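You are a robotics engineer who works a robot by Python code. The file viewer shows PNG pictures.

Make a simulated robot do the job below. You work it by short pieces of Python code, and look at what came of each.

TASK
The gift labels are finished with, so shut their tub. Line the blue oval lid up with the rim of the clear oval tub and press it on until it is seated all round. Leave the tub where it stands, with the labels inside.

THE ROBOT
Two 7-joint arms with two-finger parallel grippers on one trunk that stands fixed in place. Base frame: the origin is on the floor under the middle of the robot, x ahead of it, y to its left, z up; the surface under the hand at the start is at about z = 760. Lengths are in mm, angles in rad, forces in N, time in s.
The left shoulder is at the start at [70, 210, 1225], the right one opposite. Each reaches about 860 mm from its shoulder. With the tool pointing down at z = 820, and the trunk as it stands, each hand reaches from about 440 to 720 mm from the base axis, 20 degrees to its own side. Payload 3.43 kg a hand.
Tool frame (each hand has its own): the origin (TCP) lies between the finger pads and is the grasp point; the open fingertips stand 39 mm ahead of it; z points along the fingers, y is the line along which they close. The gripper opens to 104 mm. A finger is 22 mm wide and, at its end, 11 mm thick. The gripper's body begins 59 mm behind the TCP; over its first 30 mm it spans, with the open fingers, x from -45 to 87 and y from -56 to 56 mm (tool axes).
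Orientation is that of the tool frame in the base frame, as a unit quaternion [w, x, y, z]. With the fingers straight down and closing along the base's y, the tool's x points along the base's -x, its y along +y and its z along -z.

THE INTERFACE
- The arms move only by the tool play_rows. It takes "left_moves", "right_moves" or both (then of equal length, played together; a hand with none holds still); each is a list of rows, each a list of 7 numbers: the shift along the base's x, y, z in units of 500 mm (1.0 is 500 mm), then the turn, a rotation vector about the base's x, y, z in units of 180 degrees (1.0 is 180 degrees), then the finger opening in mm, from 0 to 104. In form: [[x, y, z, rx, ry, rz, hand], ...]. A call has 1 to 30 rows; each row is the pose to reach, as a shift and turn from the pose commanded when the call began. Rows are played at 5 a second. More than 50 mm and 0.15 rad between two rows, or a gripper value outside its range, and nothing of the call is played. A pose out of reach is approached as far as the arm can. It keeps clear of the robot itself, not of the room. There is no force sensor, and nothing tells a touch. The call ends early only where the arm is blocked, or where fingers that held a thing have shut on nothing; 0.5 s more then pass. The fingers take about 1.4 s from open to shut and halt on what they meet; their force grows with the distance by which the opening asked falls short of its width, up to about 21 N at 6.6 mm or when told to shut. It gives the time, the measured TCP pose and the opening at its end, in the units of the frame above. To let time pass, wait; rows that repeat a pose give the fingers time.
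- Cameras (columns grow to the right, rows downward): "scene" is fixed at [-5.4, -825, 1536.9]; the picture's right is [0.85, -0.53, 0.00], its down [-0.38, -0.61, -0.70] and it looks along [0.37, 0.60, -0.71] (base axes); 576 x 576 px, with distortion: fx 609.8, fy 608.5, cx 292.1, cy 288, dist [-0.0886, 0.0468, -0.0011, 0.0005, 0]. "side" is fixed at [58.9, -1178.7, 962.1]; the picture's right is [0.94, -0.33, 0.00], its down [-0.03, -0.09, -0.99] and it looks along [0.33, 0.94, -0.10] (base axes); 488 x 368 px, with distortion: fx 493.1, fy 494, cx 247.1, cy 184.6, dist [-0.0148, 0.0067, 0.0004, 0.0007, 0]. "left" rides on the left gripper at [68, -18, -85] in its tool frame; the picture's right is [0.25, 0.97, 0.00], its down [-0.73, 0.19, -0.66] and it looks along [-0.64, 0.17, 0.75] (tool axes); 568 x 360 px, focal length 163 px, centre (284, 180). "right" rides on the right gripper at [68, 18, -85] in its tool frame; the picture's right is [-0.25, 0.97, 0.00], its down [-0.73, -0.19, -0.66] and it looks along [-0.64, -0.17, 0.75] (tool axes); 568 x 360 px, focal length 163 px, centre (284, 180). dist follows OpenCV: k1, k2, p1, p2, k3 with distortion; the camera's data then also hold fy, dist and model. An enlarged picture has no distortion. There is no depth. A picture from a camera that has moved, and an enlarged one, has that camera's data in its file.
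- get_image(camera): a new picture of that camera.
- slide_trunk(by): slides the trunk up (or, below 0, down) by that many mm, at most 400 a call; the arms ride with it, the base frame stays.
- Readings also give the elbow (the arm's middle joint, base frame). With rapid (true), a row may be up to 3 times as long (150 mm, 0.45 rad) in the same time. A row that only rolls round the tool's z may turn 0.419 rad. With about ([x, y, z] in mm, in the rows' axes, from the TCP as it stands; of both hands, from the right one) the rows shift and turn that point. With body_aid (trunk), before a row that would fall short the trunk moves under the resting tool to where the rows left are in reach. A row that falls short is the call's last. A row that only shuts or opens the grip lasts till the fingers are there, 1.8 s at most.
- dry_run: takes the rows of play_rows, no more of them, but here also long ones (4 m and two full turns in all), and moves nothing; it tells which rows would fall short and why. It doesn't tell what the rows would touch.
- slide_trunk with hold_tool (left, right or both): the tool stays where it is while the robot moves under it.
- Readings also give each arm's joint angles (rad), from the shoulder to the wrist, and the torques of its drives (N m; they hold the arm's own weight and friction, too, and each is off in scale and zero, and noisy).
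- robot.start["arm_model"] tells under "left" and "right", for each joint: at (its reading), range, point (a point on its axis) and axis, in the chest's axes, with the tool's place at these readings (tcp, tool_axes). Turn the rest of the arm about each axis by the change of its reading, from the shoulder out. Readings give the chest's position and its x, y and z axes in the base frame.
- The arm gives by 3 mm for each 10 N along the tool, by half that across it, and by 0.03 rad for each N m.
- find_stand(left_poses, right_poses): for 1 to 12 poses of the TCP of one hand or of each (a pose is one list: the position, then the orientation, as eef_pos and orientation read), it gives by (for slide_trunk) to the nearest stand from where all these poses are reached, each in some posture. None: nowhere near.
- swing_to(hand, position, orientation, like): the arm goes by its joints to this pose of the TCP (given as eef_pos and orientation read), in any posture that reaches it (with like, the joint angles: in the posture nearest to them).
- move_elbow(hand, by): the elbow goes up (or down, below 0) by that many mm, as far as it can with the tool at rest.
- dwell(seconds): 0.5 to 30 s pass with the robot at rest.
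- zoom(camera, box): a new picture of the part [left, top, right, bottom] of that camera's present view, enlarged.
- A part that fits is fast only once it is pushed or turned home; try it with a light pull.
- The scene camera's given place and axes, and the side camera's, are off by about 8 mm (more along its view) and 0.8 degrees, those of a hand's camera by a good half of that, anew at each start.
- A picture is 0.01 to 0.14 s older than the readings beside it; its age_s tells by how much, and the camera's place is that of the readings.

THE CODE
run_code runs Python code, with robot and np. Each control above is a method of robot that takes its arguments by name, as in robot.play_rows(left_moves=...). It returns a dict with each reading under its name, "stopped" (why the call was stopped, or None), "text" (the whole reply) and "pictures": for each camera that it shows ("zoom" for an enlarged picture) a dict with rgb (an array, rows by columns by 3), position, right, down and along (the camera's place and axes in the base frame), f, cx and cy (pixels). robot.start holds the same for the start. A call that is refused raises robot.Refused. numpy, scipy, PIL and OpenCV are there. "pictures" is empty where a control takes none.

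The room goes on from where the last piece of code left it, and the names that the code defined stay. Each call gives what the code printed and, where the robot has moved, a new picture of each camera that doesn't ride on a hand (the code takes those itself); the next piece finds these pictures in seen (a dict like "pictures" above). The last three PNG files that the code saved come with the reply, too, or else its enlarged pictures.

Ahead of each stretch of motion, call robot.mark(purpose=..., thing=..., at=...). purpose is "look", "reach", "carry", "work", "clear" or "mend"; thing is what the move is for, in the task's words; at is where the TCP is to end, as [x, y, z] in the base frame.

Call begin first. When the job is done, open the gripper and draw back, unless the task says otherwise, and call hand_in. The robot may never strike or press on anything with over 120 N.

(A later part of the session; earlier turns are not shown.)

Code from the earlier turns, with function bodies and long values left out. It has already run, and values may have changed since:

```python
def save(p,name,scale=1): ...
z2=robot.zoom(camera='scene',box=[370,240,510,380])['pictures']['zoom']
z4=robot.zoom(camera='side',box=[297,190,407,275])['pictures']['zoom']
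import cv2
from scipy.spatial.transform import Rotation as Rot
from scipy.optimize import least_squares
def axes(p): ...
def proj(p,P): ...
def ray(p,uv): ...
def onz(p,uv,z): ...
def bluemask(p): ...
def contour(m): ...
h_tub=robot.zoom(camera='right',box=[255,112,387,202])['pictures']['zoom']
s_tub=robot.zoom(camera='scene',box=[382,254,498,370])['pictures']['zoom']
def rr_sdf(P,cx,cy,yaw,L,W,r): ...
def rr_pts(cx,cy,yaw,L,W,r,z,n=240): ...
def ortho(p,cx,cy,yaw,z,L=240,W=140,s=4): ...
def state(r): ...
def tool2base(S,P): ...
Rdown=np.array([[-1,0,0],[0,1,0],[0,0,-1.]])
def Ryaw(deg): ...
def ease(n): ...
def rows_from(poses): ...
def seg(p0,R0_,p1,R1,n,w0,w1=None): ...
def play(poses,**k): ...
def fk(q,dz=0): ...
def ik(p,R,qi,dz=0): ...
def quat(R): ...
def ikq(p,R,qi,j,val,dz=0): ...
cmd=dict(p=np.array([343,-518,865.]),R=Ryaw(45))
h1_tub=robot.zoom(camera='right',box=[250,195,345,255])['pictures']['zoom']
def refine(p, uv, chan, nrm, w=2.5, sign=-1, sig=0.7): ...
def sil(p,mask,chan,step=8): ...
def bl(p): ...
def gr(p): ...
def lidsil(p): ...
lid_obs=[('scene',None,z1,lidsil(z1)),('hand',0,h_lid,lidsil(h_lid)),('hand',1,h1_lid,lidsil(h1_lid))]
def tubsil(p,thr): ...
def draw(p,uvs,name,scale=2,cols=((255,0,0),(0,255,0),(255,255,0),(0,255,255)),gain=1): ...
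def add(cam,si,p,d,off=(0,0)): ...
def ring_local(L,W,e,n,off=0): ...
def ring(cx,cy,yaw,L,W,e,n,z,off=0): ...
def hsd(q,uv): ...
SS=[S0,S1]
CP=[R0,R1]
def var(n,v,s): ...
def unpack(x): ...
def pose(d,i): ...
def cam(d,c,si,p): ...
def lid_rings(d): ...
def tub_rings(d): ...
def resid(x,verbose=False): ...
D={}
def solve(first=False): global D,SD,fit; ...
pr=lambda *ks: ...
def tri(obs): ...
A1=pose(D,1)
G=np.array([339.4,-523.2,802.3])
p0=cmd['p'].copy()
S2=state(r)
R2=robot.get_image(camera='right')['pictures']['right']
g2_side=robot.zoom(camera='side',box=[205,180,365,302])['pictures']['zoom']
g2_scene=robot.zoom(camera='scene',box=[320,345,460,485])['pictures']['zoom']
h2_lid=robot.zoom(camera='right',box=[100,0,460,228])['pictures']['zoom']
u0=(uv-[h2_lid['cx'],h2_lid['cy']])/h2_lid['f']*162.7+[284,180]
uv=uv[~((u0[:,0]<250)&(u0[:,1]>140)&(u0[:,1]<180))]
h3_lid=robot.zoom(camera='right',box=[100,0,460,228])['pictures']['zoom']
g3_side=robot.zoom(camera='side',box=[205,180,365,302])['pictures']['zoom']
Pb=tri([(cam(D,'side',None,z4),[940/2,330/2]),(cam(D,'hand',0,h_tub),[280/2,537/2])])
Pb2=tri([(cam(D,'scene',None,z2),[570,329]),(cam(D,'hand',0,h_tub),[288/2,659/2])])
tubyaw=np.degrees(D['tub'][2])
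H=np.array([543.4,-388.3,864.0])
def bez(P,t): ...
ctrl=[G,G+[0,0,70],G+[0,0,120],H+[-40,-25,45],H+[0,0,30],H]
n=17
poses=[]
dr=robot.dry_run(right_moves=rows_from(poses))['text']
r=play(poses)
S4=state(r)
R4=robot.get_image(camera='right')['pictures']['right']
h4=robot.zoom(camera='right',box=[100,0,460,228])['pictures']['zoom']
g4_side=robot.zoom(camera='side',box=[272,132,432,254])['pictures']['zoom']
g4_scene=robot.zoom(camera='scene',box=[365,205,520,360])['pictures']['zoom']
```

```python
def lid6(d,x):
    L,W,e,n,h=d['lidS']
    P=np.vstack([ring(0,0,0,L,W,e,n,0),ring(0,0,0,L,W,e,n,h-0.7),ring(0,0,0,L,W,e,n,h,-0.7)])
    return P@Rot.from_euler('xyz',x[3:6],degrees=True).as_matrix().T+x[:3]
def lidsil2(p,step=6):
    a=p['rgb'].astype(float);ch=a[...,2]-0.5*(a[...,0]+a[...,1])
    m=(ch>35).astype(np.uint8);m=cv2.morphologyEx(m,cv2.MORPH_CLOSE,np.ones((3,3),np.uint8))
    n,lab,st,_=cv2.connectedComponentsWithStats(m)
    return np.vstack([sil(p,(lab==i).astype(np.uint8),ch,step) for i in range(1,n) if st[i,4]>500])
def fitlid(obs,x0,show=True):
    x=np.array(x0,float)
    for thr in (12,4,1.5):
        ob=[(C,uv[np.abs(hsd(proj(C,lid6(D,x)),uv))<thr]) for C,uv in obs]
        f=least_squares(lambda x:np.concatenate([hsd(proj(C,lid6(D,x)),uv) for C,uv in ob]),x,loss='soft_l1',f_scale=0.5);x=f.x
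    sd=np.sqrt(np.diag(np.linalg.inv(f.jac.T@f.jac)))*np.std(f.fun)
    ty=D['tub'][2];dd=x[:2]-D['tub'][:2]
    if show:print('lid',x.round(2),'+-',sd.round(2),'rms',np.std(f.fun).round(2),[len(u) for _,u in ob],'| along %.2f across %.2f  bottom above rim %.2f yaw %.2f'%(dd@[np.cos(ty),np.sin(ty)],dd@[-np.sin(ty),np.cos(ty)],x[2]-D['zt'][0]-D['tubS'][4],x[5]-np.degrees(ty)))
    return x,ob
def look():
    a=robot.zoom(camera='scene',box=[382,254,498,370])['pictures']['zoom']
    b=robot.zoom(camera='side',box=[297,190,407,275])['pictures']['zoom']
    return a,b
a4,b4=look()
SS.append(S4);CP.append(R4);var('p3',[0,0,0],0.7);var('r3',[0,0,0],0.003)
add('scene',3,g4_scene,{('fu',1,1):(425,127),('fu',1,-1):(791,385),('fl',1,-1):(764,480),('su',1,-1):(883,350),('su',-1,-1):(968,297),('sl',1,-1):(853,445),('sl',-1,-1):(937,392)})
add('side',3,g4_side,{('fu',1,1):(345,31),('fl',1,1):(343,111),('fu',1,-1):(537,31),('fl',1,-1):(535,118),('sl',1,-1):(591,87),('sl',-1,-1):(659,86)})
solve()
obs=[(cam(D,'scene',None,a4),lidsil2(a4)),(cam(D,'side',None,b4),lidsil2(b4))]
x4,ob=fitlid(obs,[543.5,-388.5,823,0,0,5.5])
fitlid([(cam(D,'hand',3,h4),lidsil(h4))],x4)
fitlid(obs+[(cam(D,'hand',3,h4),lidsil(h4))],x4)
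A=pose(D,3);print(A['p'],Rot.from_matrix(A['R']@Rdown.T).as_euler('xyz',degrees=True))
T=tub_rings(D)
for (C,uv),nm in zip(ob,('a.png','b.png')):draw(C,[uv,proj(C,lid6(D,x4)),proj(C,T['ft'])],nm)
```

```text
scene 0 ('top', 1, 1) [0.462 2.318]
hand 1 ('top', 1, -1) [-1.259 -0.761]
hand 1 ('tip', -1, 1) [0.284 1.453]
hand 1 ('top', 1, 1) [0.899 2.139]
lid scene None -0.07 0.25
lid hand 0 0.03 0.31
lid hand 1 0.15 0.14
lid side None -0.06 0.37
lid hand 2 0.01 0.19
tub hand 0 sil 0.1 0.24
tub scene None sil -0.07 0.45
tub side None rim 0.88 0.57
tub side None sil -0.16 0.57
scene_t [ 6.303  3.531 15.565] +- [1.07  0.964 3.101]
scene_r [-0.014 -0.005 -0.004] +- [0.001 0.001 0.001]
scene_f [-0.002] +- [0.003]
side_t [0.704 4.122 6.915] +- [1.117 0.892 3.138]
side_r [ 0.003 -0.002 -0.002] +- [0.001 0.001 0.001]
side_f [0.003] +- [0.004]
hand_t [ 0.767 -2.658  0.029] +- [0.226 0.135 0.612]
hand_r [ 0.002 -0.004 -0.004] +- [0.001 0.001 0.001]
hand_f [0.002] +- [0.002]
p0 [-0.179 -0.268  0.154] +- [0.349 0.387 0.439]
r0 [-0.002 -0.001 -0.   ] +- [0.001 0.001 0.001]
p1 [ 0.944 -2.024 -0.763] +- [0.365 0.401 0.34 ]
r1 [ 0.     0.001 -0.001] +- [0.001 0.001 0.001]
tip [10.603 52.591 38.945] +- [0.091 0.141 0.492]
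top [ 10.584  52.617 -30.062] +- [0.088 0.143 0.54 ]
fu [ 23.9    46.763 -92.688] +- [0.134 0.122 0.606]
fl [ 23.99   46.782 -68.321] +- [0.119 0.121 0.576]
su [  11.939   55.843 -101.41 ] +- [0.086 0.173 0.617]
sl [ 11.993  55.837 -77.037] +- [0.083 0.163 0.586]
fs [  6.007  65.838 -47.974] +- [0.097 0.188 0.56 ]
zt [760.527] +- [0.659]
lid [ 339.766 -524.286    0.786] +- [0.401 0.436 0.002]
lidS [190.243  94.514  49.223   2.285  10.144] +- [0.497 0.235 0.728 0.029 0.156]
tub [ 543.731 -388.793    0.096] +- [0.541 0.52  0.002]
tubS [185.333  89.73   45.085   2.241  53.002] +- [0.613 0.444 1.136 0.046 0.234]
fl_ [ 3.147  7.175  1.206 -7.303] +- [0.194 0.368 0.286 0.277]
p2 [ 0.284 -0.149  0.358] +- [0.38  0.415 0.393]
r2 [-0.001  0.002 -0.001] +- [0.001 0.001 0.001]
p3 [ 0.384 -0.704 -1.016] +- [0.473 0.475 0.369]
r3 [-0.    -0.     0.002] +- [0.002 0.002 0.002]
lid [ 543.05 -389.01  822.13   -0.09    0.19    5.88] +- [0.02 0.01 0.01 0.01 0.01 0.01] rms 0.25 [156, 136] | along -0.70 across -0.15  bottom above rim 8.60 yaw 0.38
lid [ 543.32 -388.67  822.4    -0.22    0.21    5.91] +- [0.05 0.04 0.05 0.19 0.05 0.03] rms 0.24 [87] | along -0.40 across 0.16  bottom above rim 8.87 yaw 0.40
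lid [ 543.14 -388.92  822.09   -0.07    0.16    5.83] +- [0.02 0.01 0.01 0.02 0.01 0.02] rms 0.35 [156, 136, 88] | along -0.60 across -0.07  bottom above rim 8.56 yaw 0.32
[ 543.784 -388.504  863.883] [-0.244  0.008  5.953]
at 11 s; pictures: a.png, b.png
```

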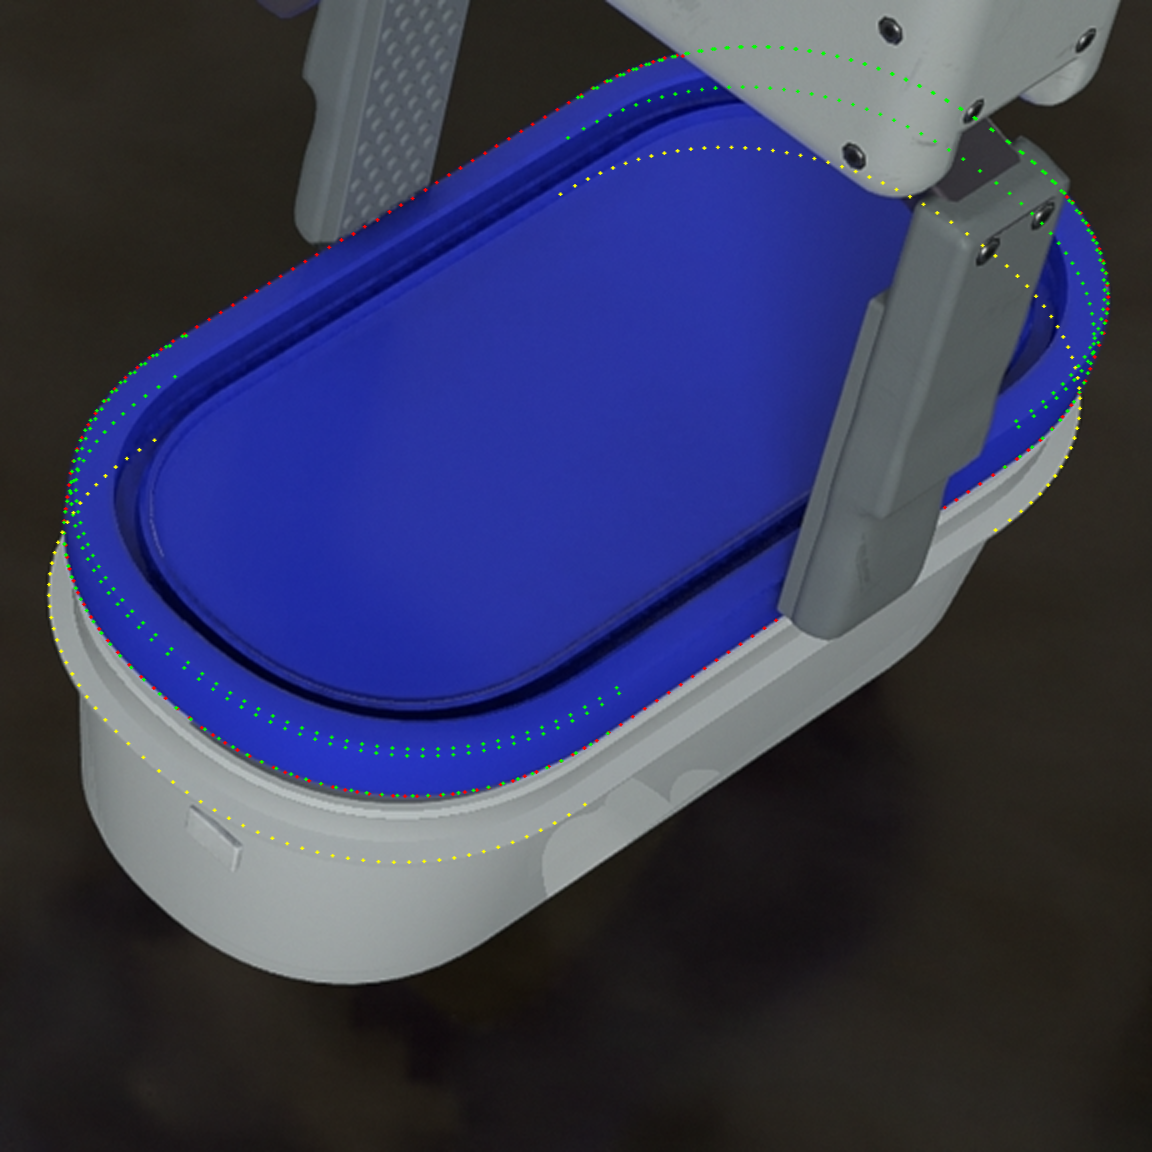

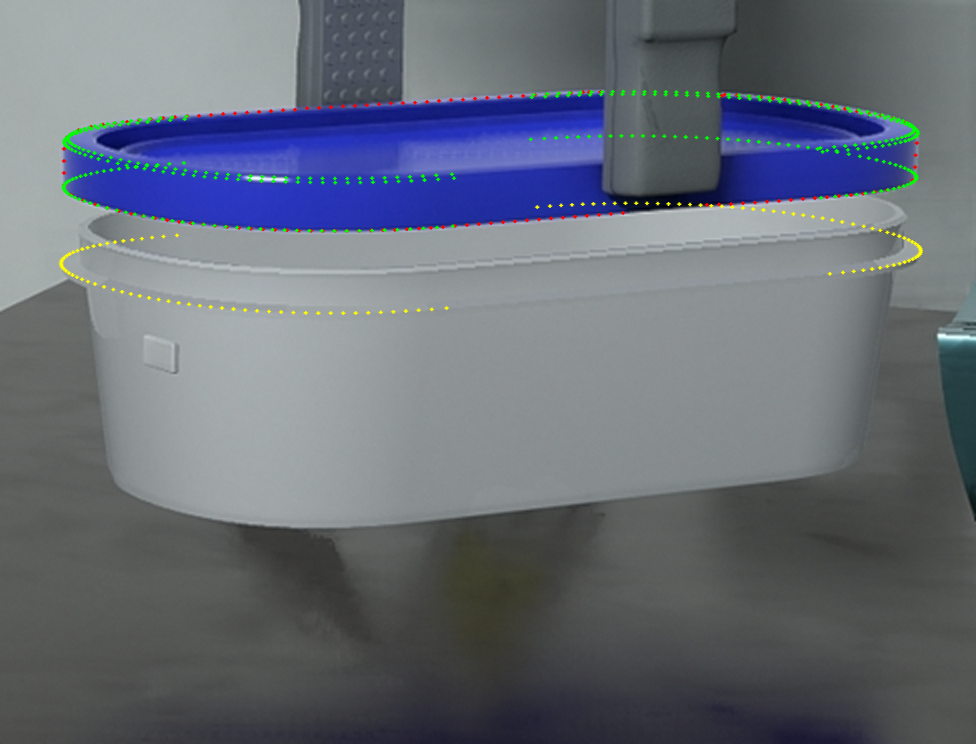

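```python
yaw1=tubyaw-0.35
P5=H+[0.55,0.15,-15.0]
poses=seg(H,cmd['R'],P5,Ryaw(yaw1),5,82)
poses=[(np.r_[P5[:2],p[2]] if i>0 else p,Ryaw(yaw1) if i>0 else R,w) for i,(p,R,w) in enumerate(poses)]
robot.mark(purpose='carry',thing='blue oval lid',at=[float(v) for v in P5])
r=play(poses);S5=state(r)
a5,b5=look()
obs=[(cam(D,'scene',None,a5),lidsil2(a5)),(cam(D,'side',None,b5),lidsil2(b5))]
x5,ob=fitlid(obs,[543.7,-388.8,809,0,0,5.5])
save(a5,'a.png',2);save(b5,'b.png',2)
h5=robot.zoom(camera='right',box=[100,0,460,228])['pictures']['zoom'];save(h5,'c.png',2)
```

```text
None 11.9 [543.3, -389.2, 854.7] [0.003, -0.046, 0.999, 0.001] 95.9 [1.532, 0.803, -1.918, 1.262, -1.197, 0.086, 1.957] [15.31, -1.09, 4.05, -0.66, 0.64, 0.18, -0.04] [1.0, -0.5, 1227.6]
lid [ 542.95 -389.29  812.35    0.18   -1.02    5.41] +- [0.02 0.01 0.01 0.01 0.01 0.01] rms 0.24 [160, 139] | along -0.82 across -0.42  bottom above rim -1.18 yaw -0.09
at 12 s; pictures: scene, side, a.png, b.png, c.png
```

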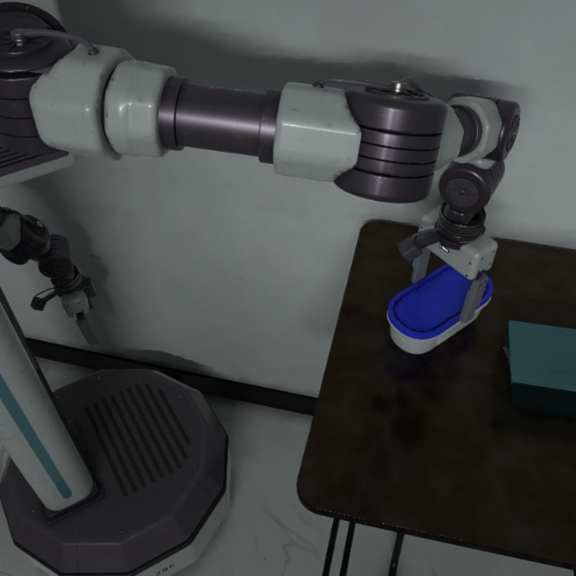

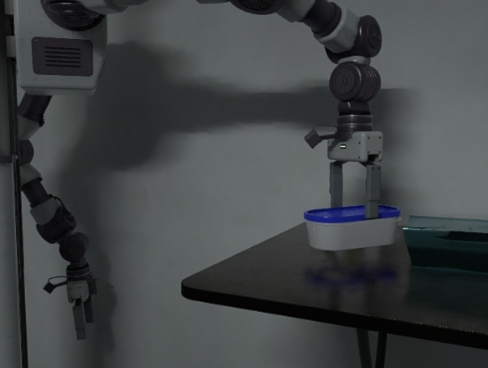

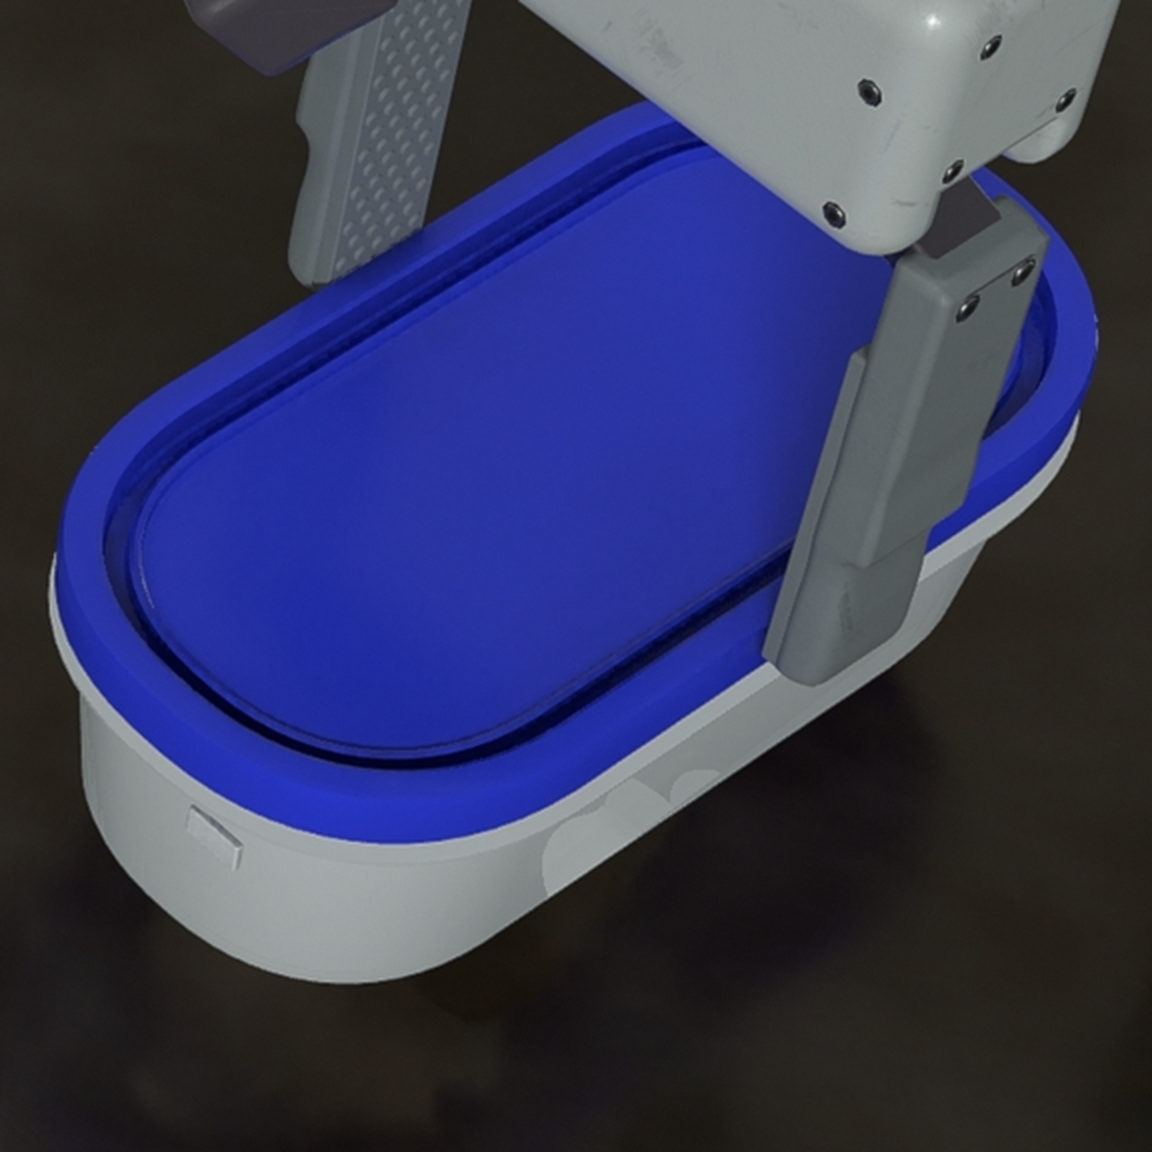

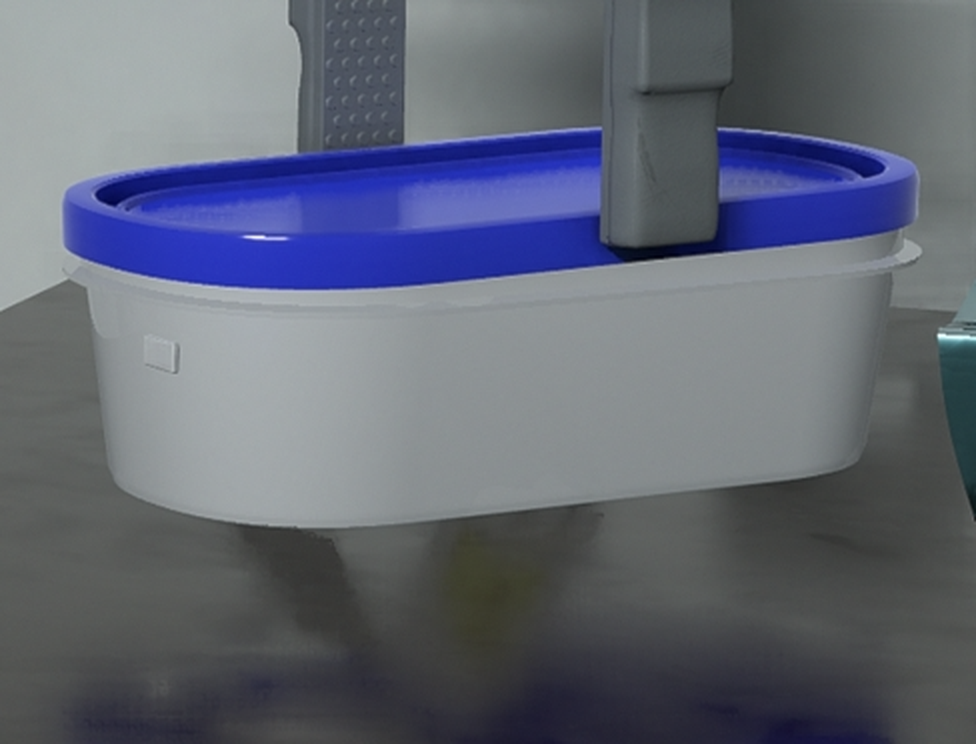

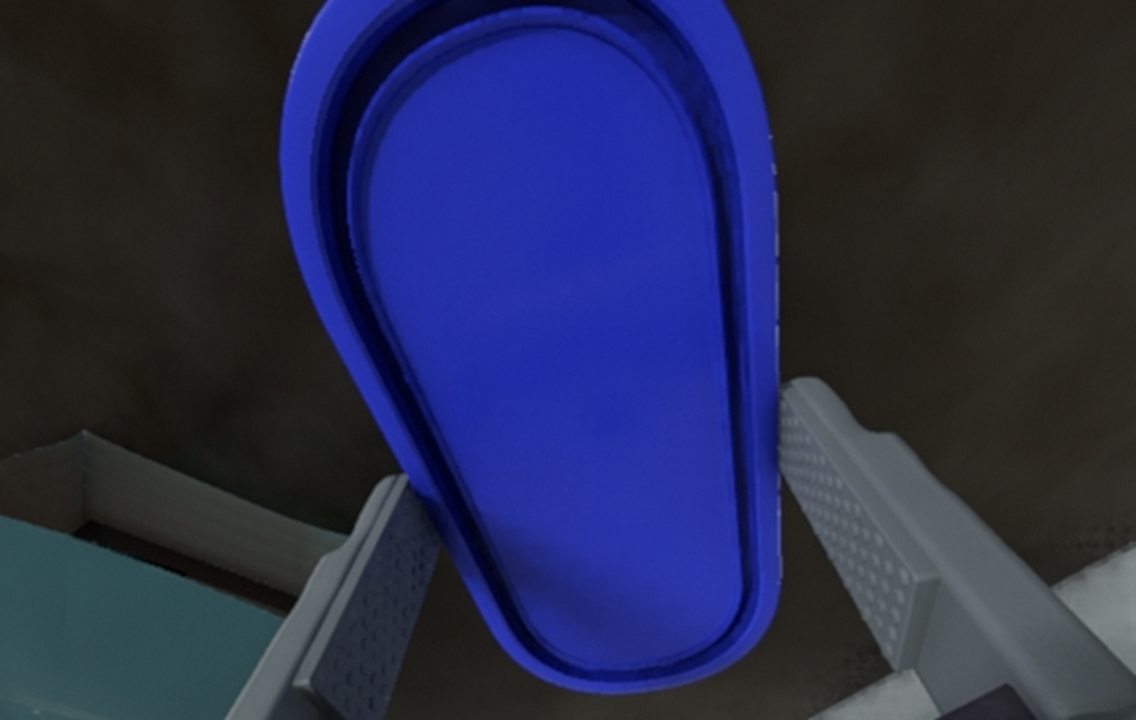

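```python
P6=P5+[1.2,0.5,3.5]
robot.mark(purpose='carry',thing='blue oval lid',at=[float(v) for v in P6])
r=play([(P5+[0.4,0.2,3.0],Ryaw(yaw1),82),(P6,Ryaw(yaw1),82)]);S6=state(r)
def check(x0=[543.7,-388.8,810,0,0,5.5]):
    a,b=look()
    obs=[(cam(D,'scene',None,a),lidsil2(a)),(cam(D,'side',None,b),lidsil2(b))]
    x,ob=fitlid(obs,x0)
    T=tub_rings(D)
    draw(obs[0][0],[proj(obs[0][0],T['bot'])[::3]],'a.png');draw(obs[1][0],[proj(obs[1][0],T['bot'])[::3]],'b.png')
    return x,a,b
x6,a6,b6=check(x5)
```

```text
None 12.7 [545.3, -388.1, 852.5] [0.001, -0.046, 0.999, -0.002] 95.9 [1.532, 0.796, -1.92, 1.257, -1.203, 0.084, 1.96] [19.74, 0.09, 6.63, -0.84, 0.24, 0.06, -0.03] [2.8, -0.5, 1227.0]
lid [ 544.33 -388.41  810.82   -0.09   -0.48    5.46] +- [0.02 0.01 0.01 0.01 0.01 0.01] rms 0.24 [155, 135] | along 0.64 across 0.32  bottom above rim -2.70 yaw -0.04
at 13 s; pictures: scene, side, a.png, b.png
```

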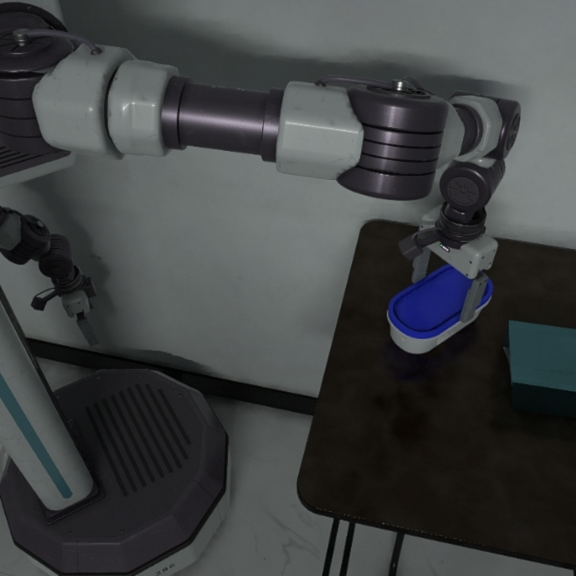

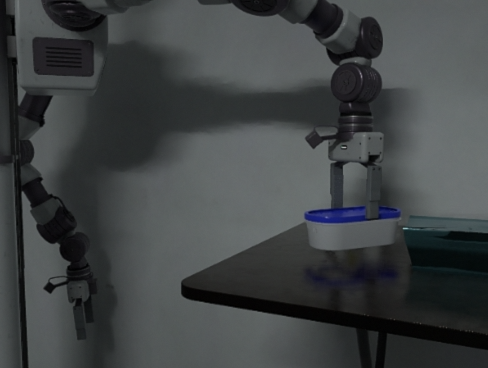

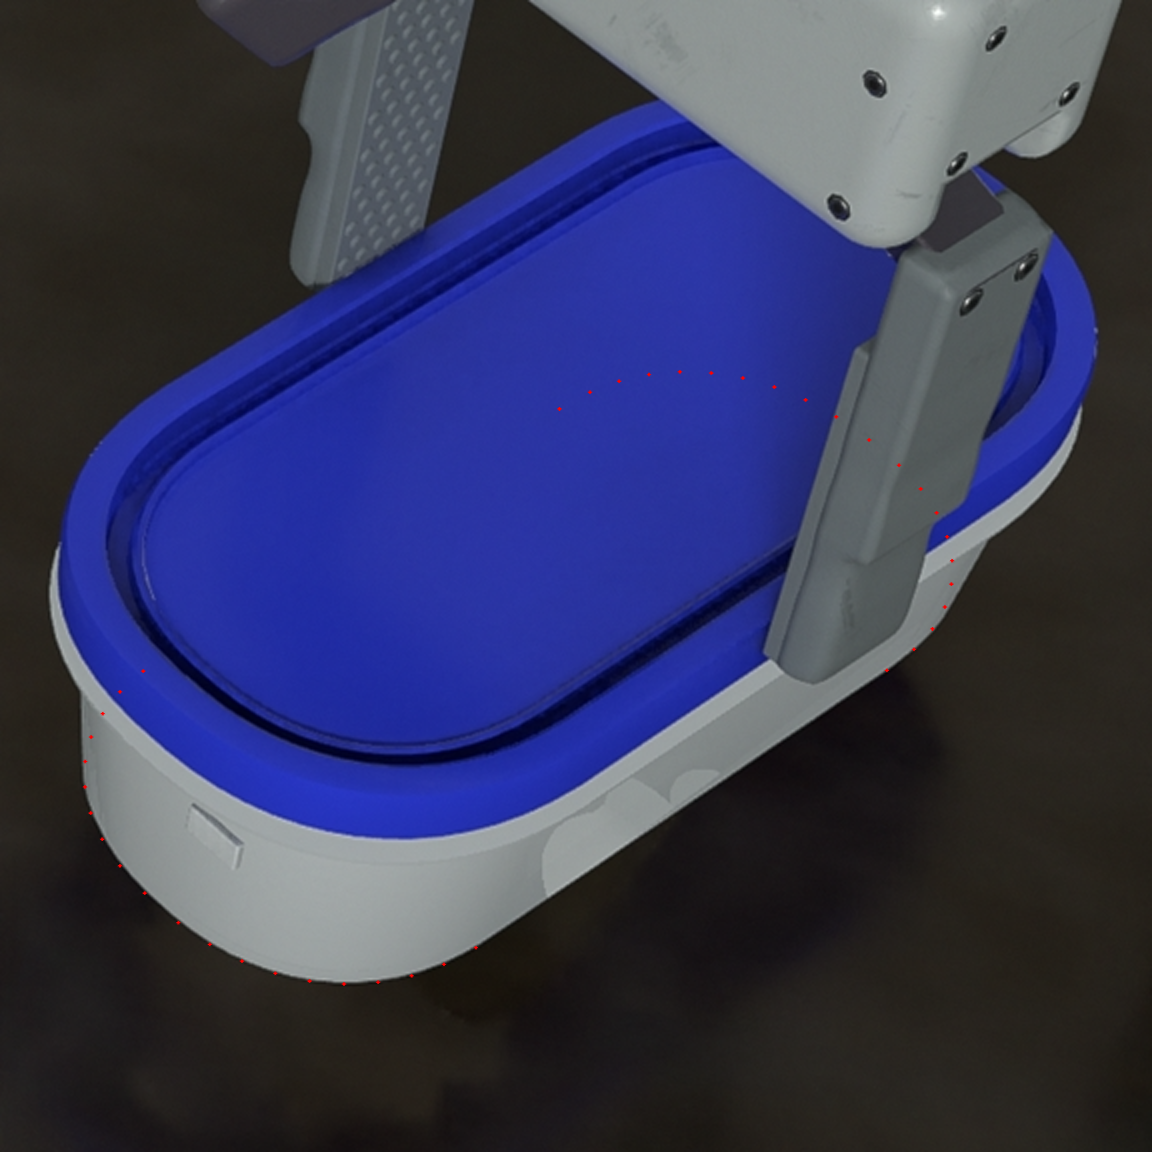

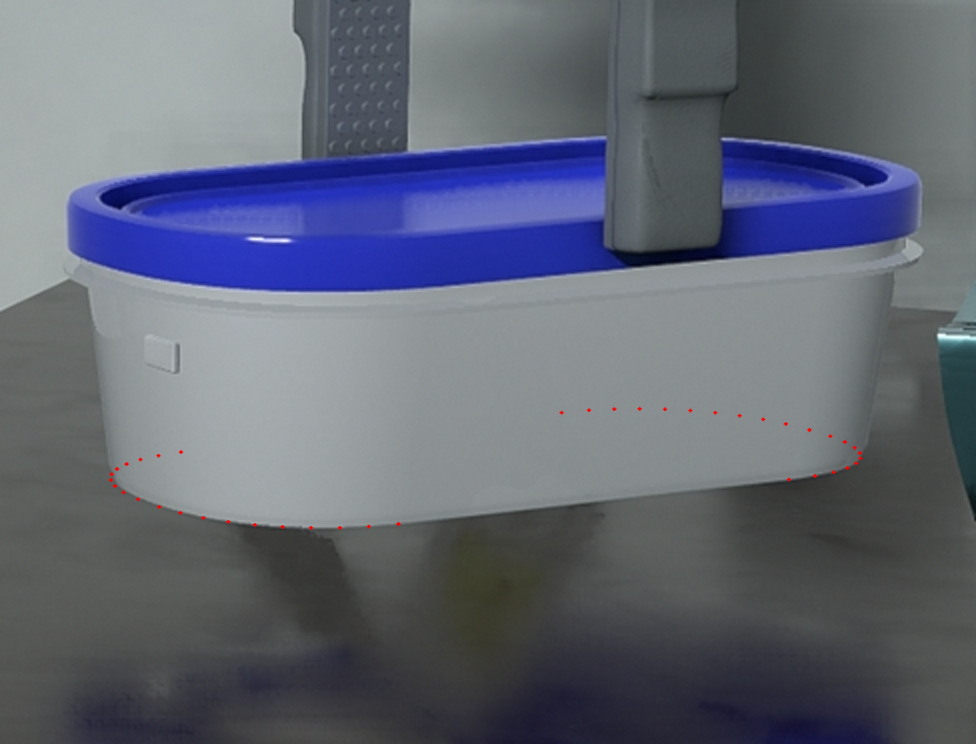

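```python
P7=P6+[-0.2,0,-11]
robot.mark(purpose='work',thing='blue oval lid',at=[float(v) for v in P7])
r=play(seg(P6,Ryaw(yaw1),P7,Ryaw(yaw1),4,82));S7=state(r)
x7,a7,b7=check(x6)
def force(S,Sref):
    p,R,js,ax=fk(S['q']);J=np.cross(ax,p-js)
    dt=S['tau']-Sref['tau']
    return -np.linalg.lstsq(J[:4],dt[:4],rcond=None)[0]
print(force(S5,S4),force(S7,S4))
h7=robot.zoom(camera='right',box=[100,0,460,228])['pictures']['zoom'];save(h7,'c.png',2)
```

```text
None 13.7 [545.9, -388.9, 848.2] [-0.001, -0.047, 0.999, -0.002] 95.9 [1.518, 0.785, -1.922, 1.23, -1.197, 0.089, 1.948] [13.36, -0.57, 3.14, -0.8, 0.77, 0.01, -0.11] [1.0, -0.3, 1227.4]
lid [ 543.87 -388.99  806.68   -0.11   -0.22    5.43] +- [0.02 0.01 0.01 0.01 0.01 0.01] rms 0.23 [155, 136] | along 0.11 across -0.21  bottom above rim -6.85 yaw -0.08
[-0.003 -0.     0.012] [-0.003  0.001  0.016]
at 14 s; pictures: scene, side, a.png, b.png, c.png
```

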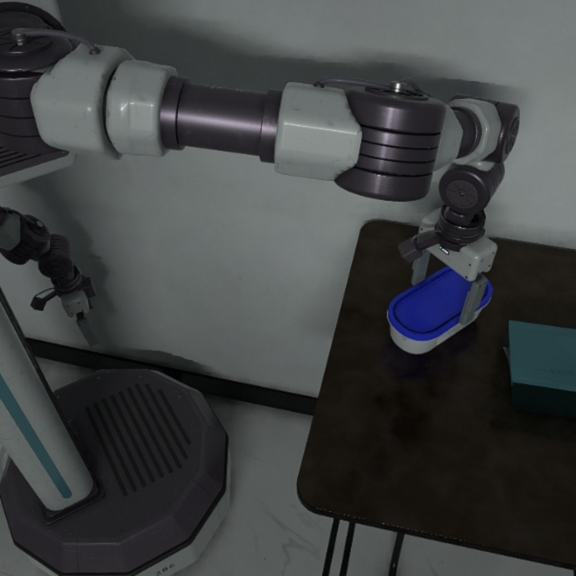

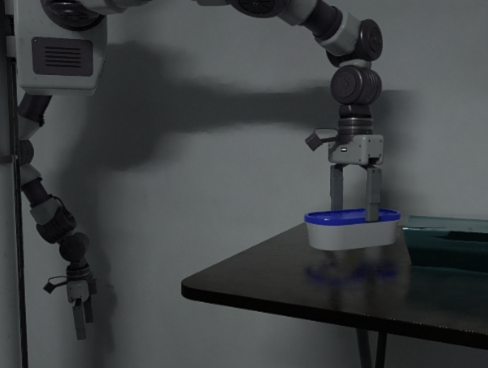

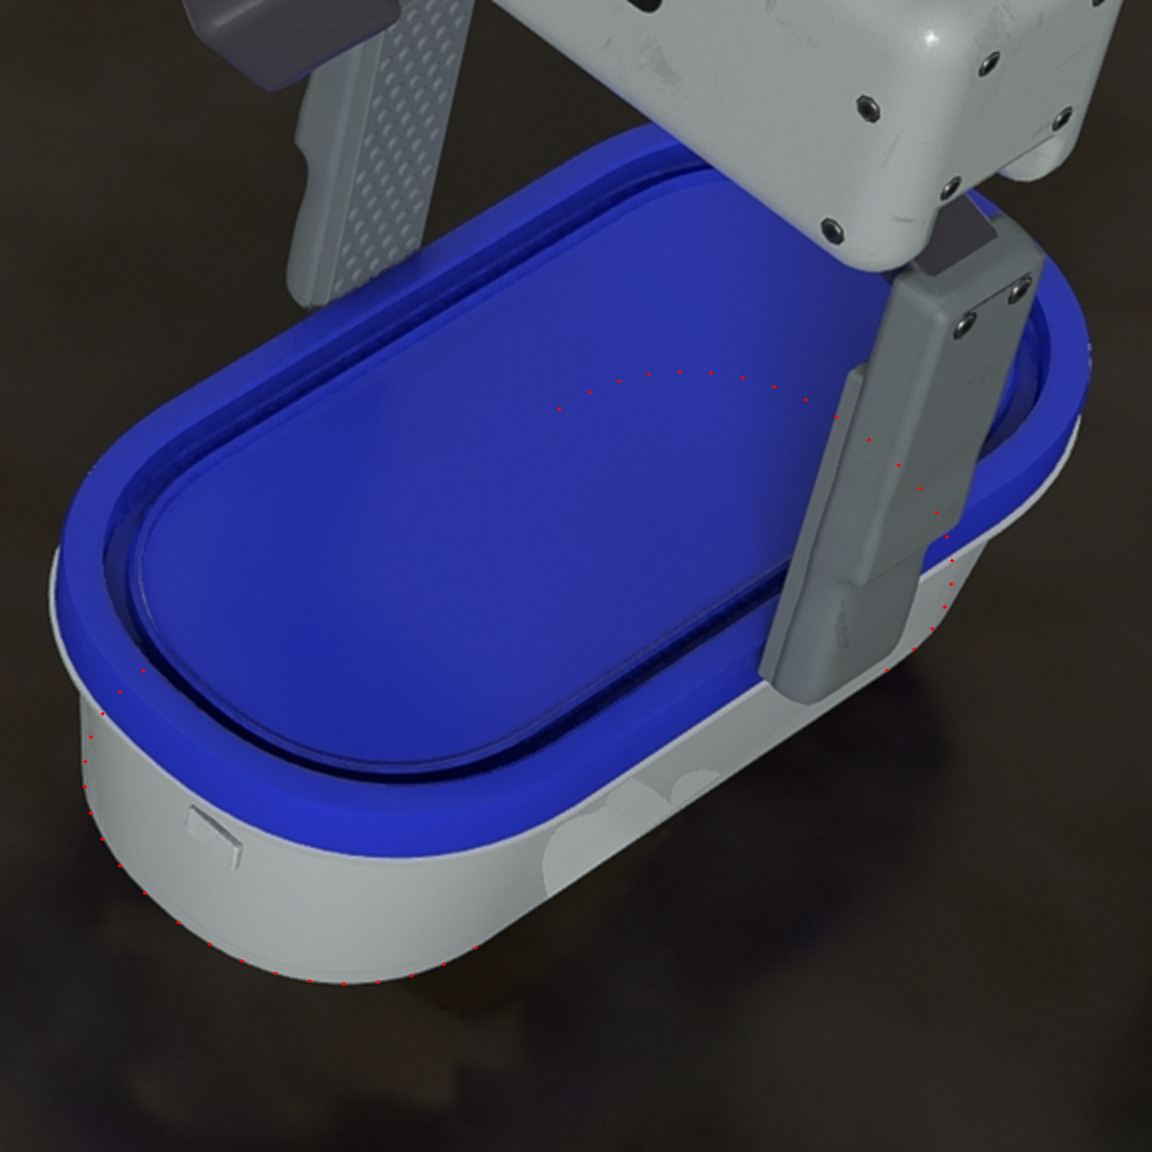

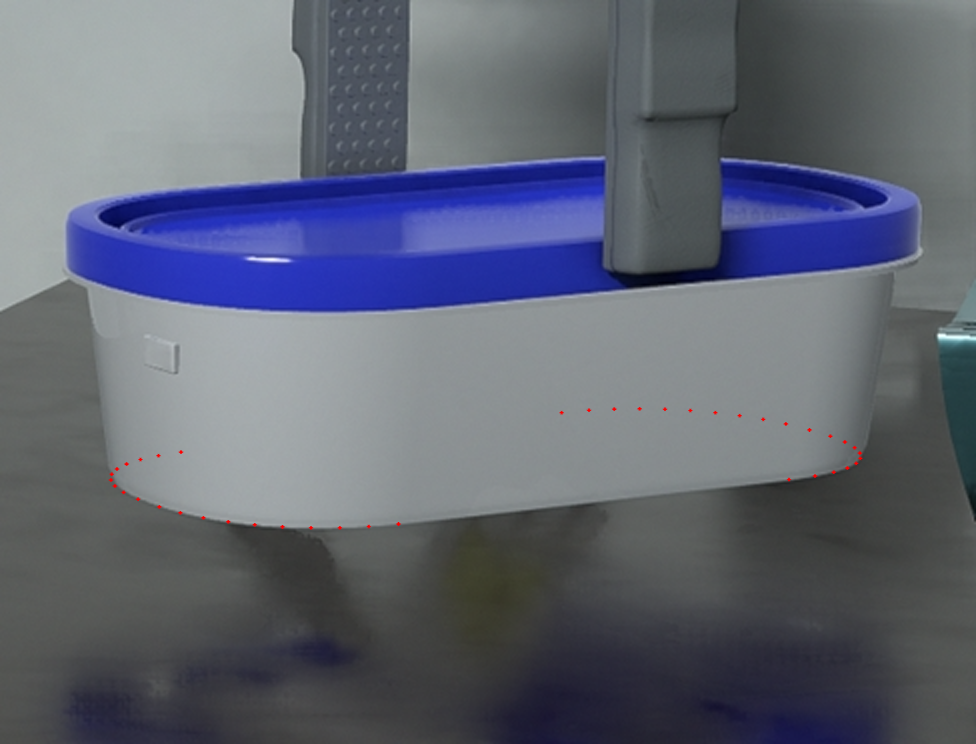

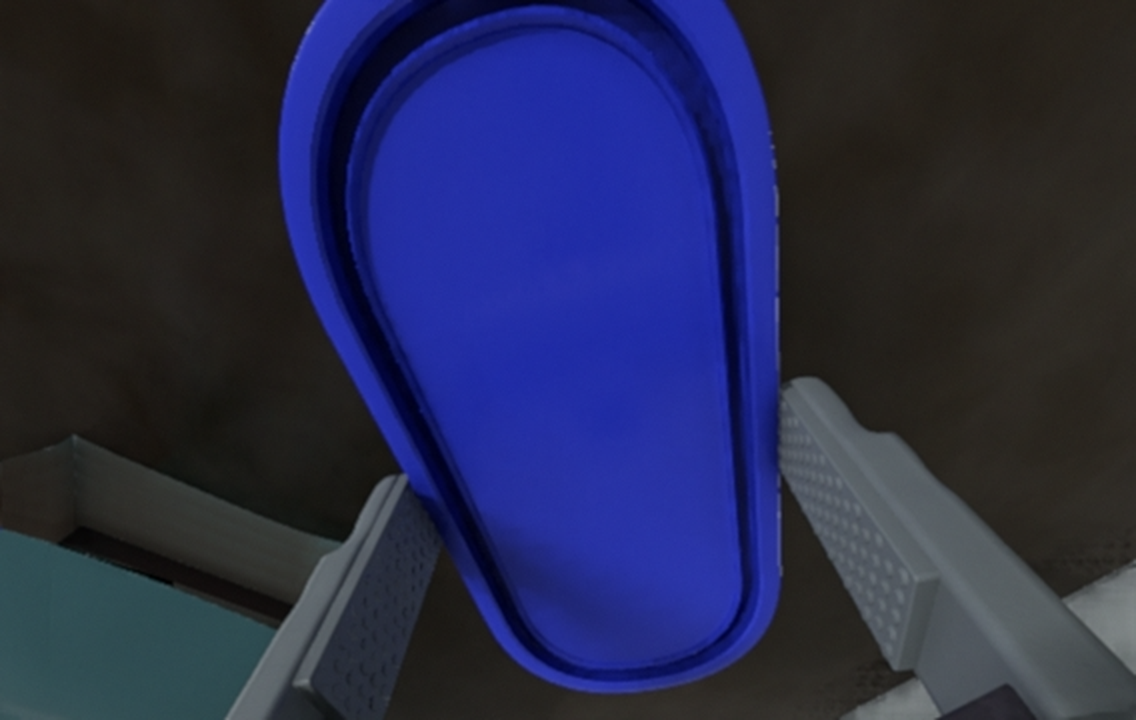

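```python
P8=P7+[0,0,-6.5]
robot.mark(purpose='work',thing='blue oval lid',at=[float(v) for v in P8])
r=play(seg(P7,Ryaw(yaw1),P8,Ryaw(yaw1),3,82));S8=state(r)
x8,a8,b8=check(x7)
print(force(S8,S4)*1000)
```

```text
None 14.5 [545.8, -388.7, 848.1] [0.0, -0.046, 0.999, -0.003] 95.9 [1.515, 0.782, -1.92, 1.222, -1.192, 0.089, 1.943] [7.81, -1.58, 1.94, 0.1, 1.47, 0.24, -0.03] [-0.9, 0.4, 1227.3]
lid [ 543.97 -388.87  806.55   -0.14    0.01    5.36] +- [0.02 0.01 0.01 0.01 0.01 0.01] rms 0.25 [154, 136] | along 0.23 across -0.10  bottom above rim -6.98 yaw -0.14
[-3.553 -1.094 27.917]
at 15 s; pictures: scene, side, a.png, b.png
```

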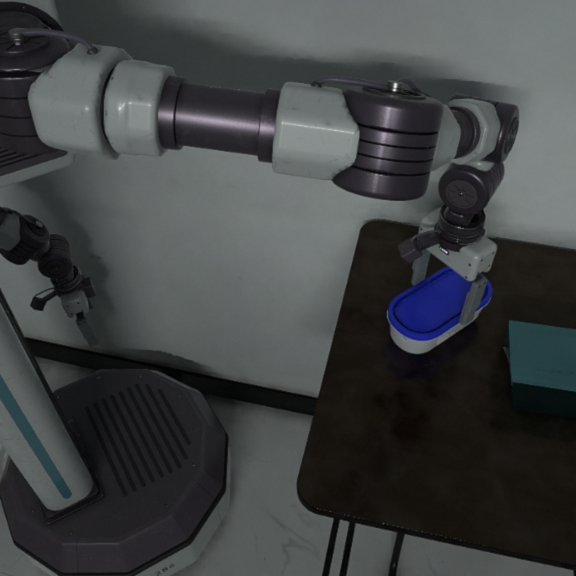

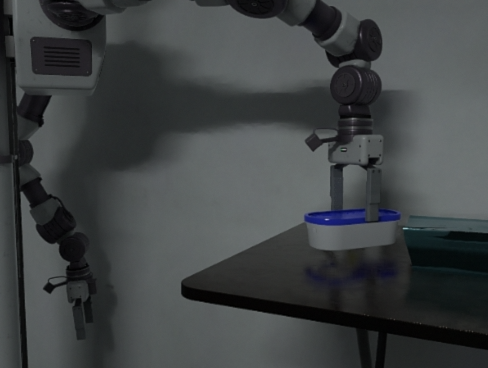

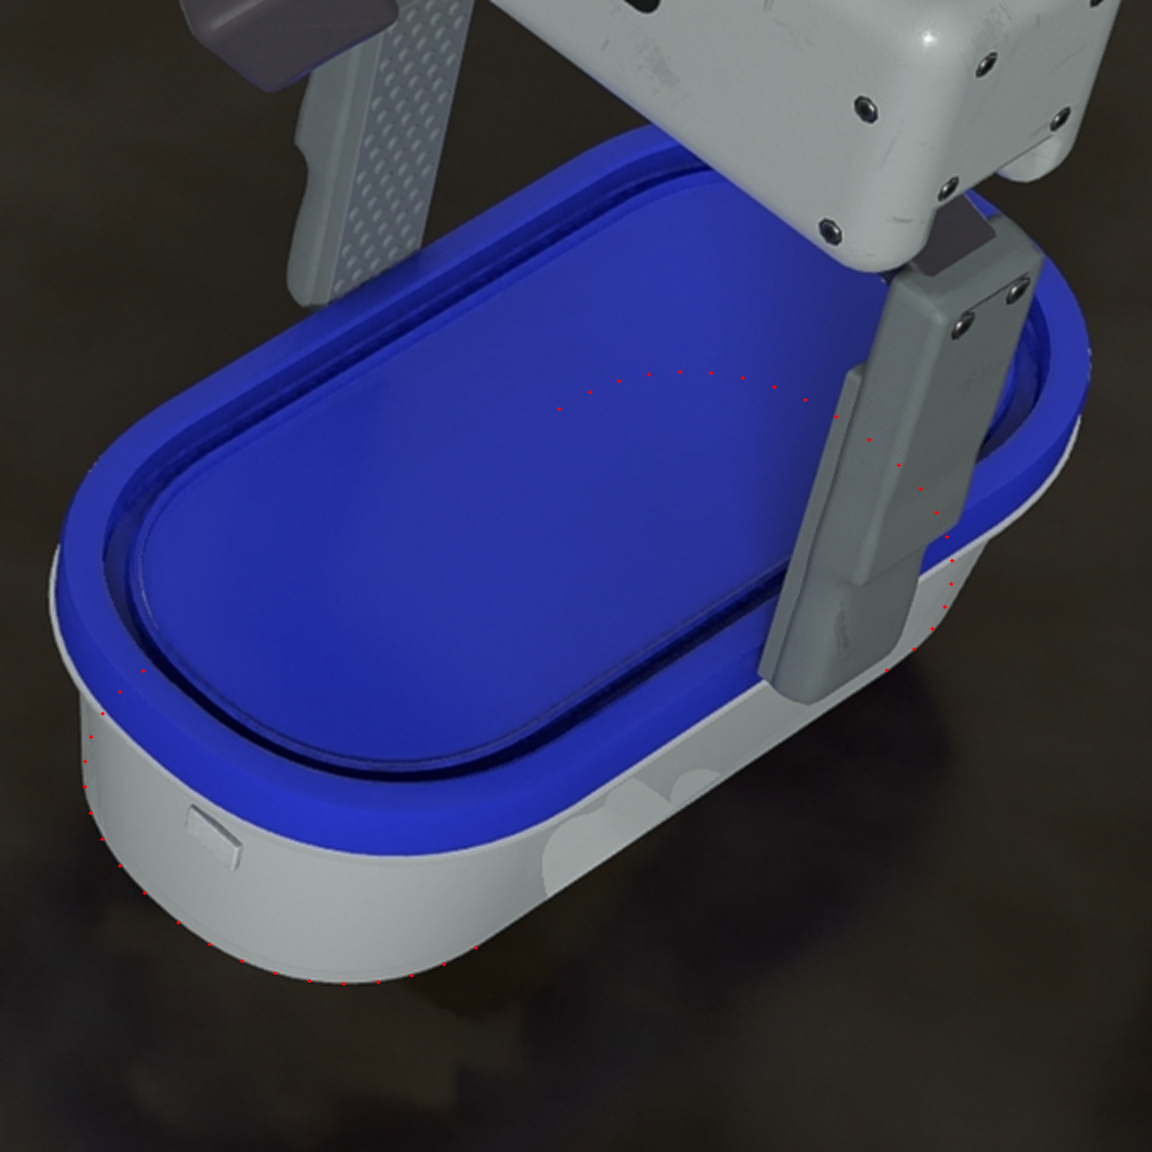

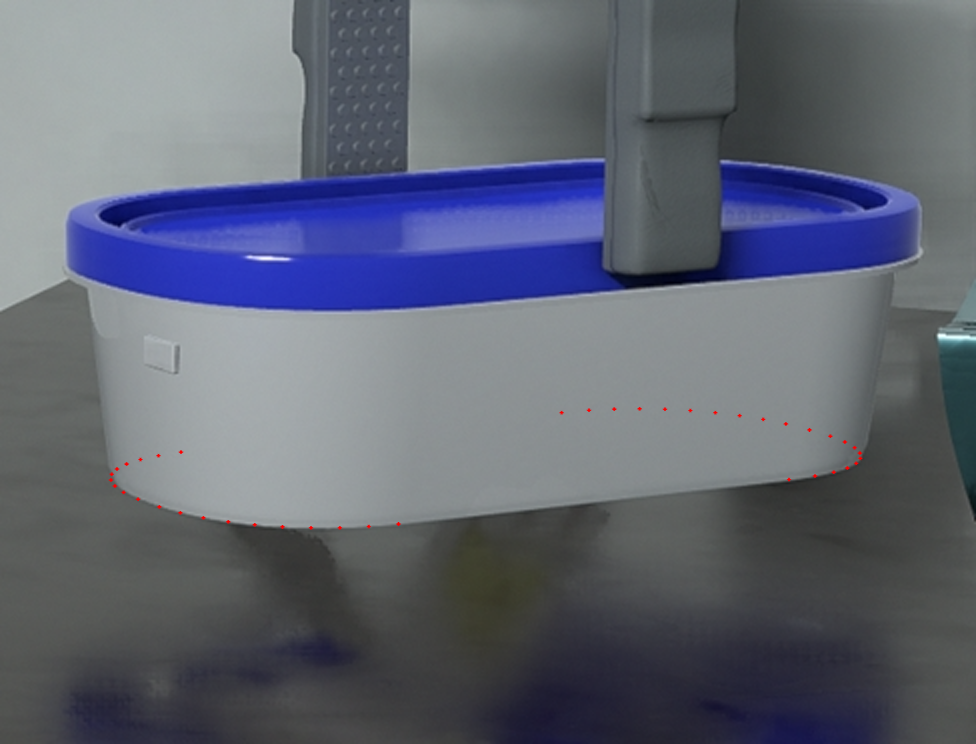

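```python
P9=np.array([544.4,-387.9,852.5])
robot.mark(purpose='work',thing='blue oval lid',at=[float(v) for v in P9])
r=play(seg(P8,Ryaw(yaw1),P9,Ryaw(yaw1),5,82));S9=state(r)
x9,a9,b9=check(x8+[0,0,4,0,0,0])
print(force(S9,S4)*1000)
```

```text
None 16.0 [544.6, -387.5, 851.8] [0.0, -0.047, 0.999, 0.0] 95.9 [1.525, 0.799, -1.909, 1.258, -1.208, 0.079, 1.957] [21.1, 0.37, 6.73, -0.67, -0.01, 0.09, -0.03] [0.3, -0.8, 1227.1]
lid [ 543.13 -389.24  810.11    0.01    0.19    5.4 ] +- [0.02 0.01 0.01 0.01 0.01 0.01] rms 0.23 [153, 138] | along -0.64 across -0.38  bottom above rim -3.42 yaw -0.10
[ 2.077  0.363 -4.349]
at 16 s; pictures: scene, side, a.png, b.png
```

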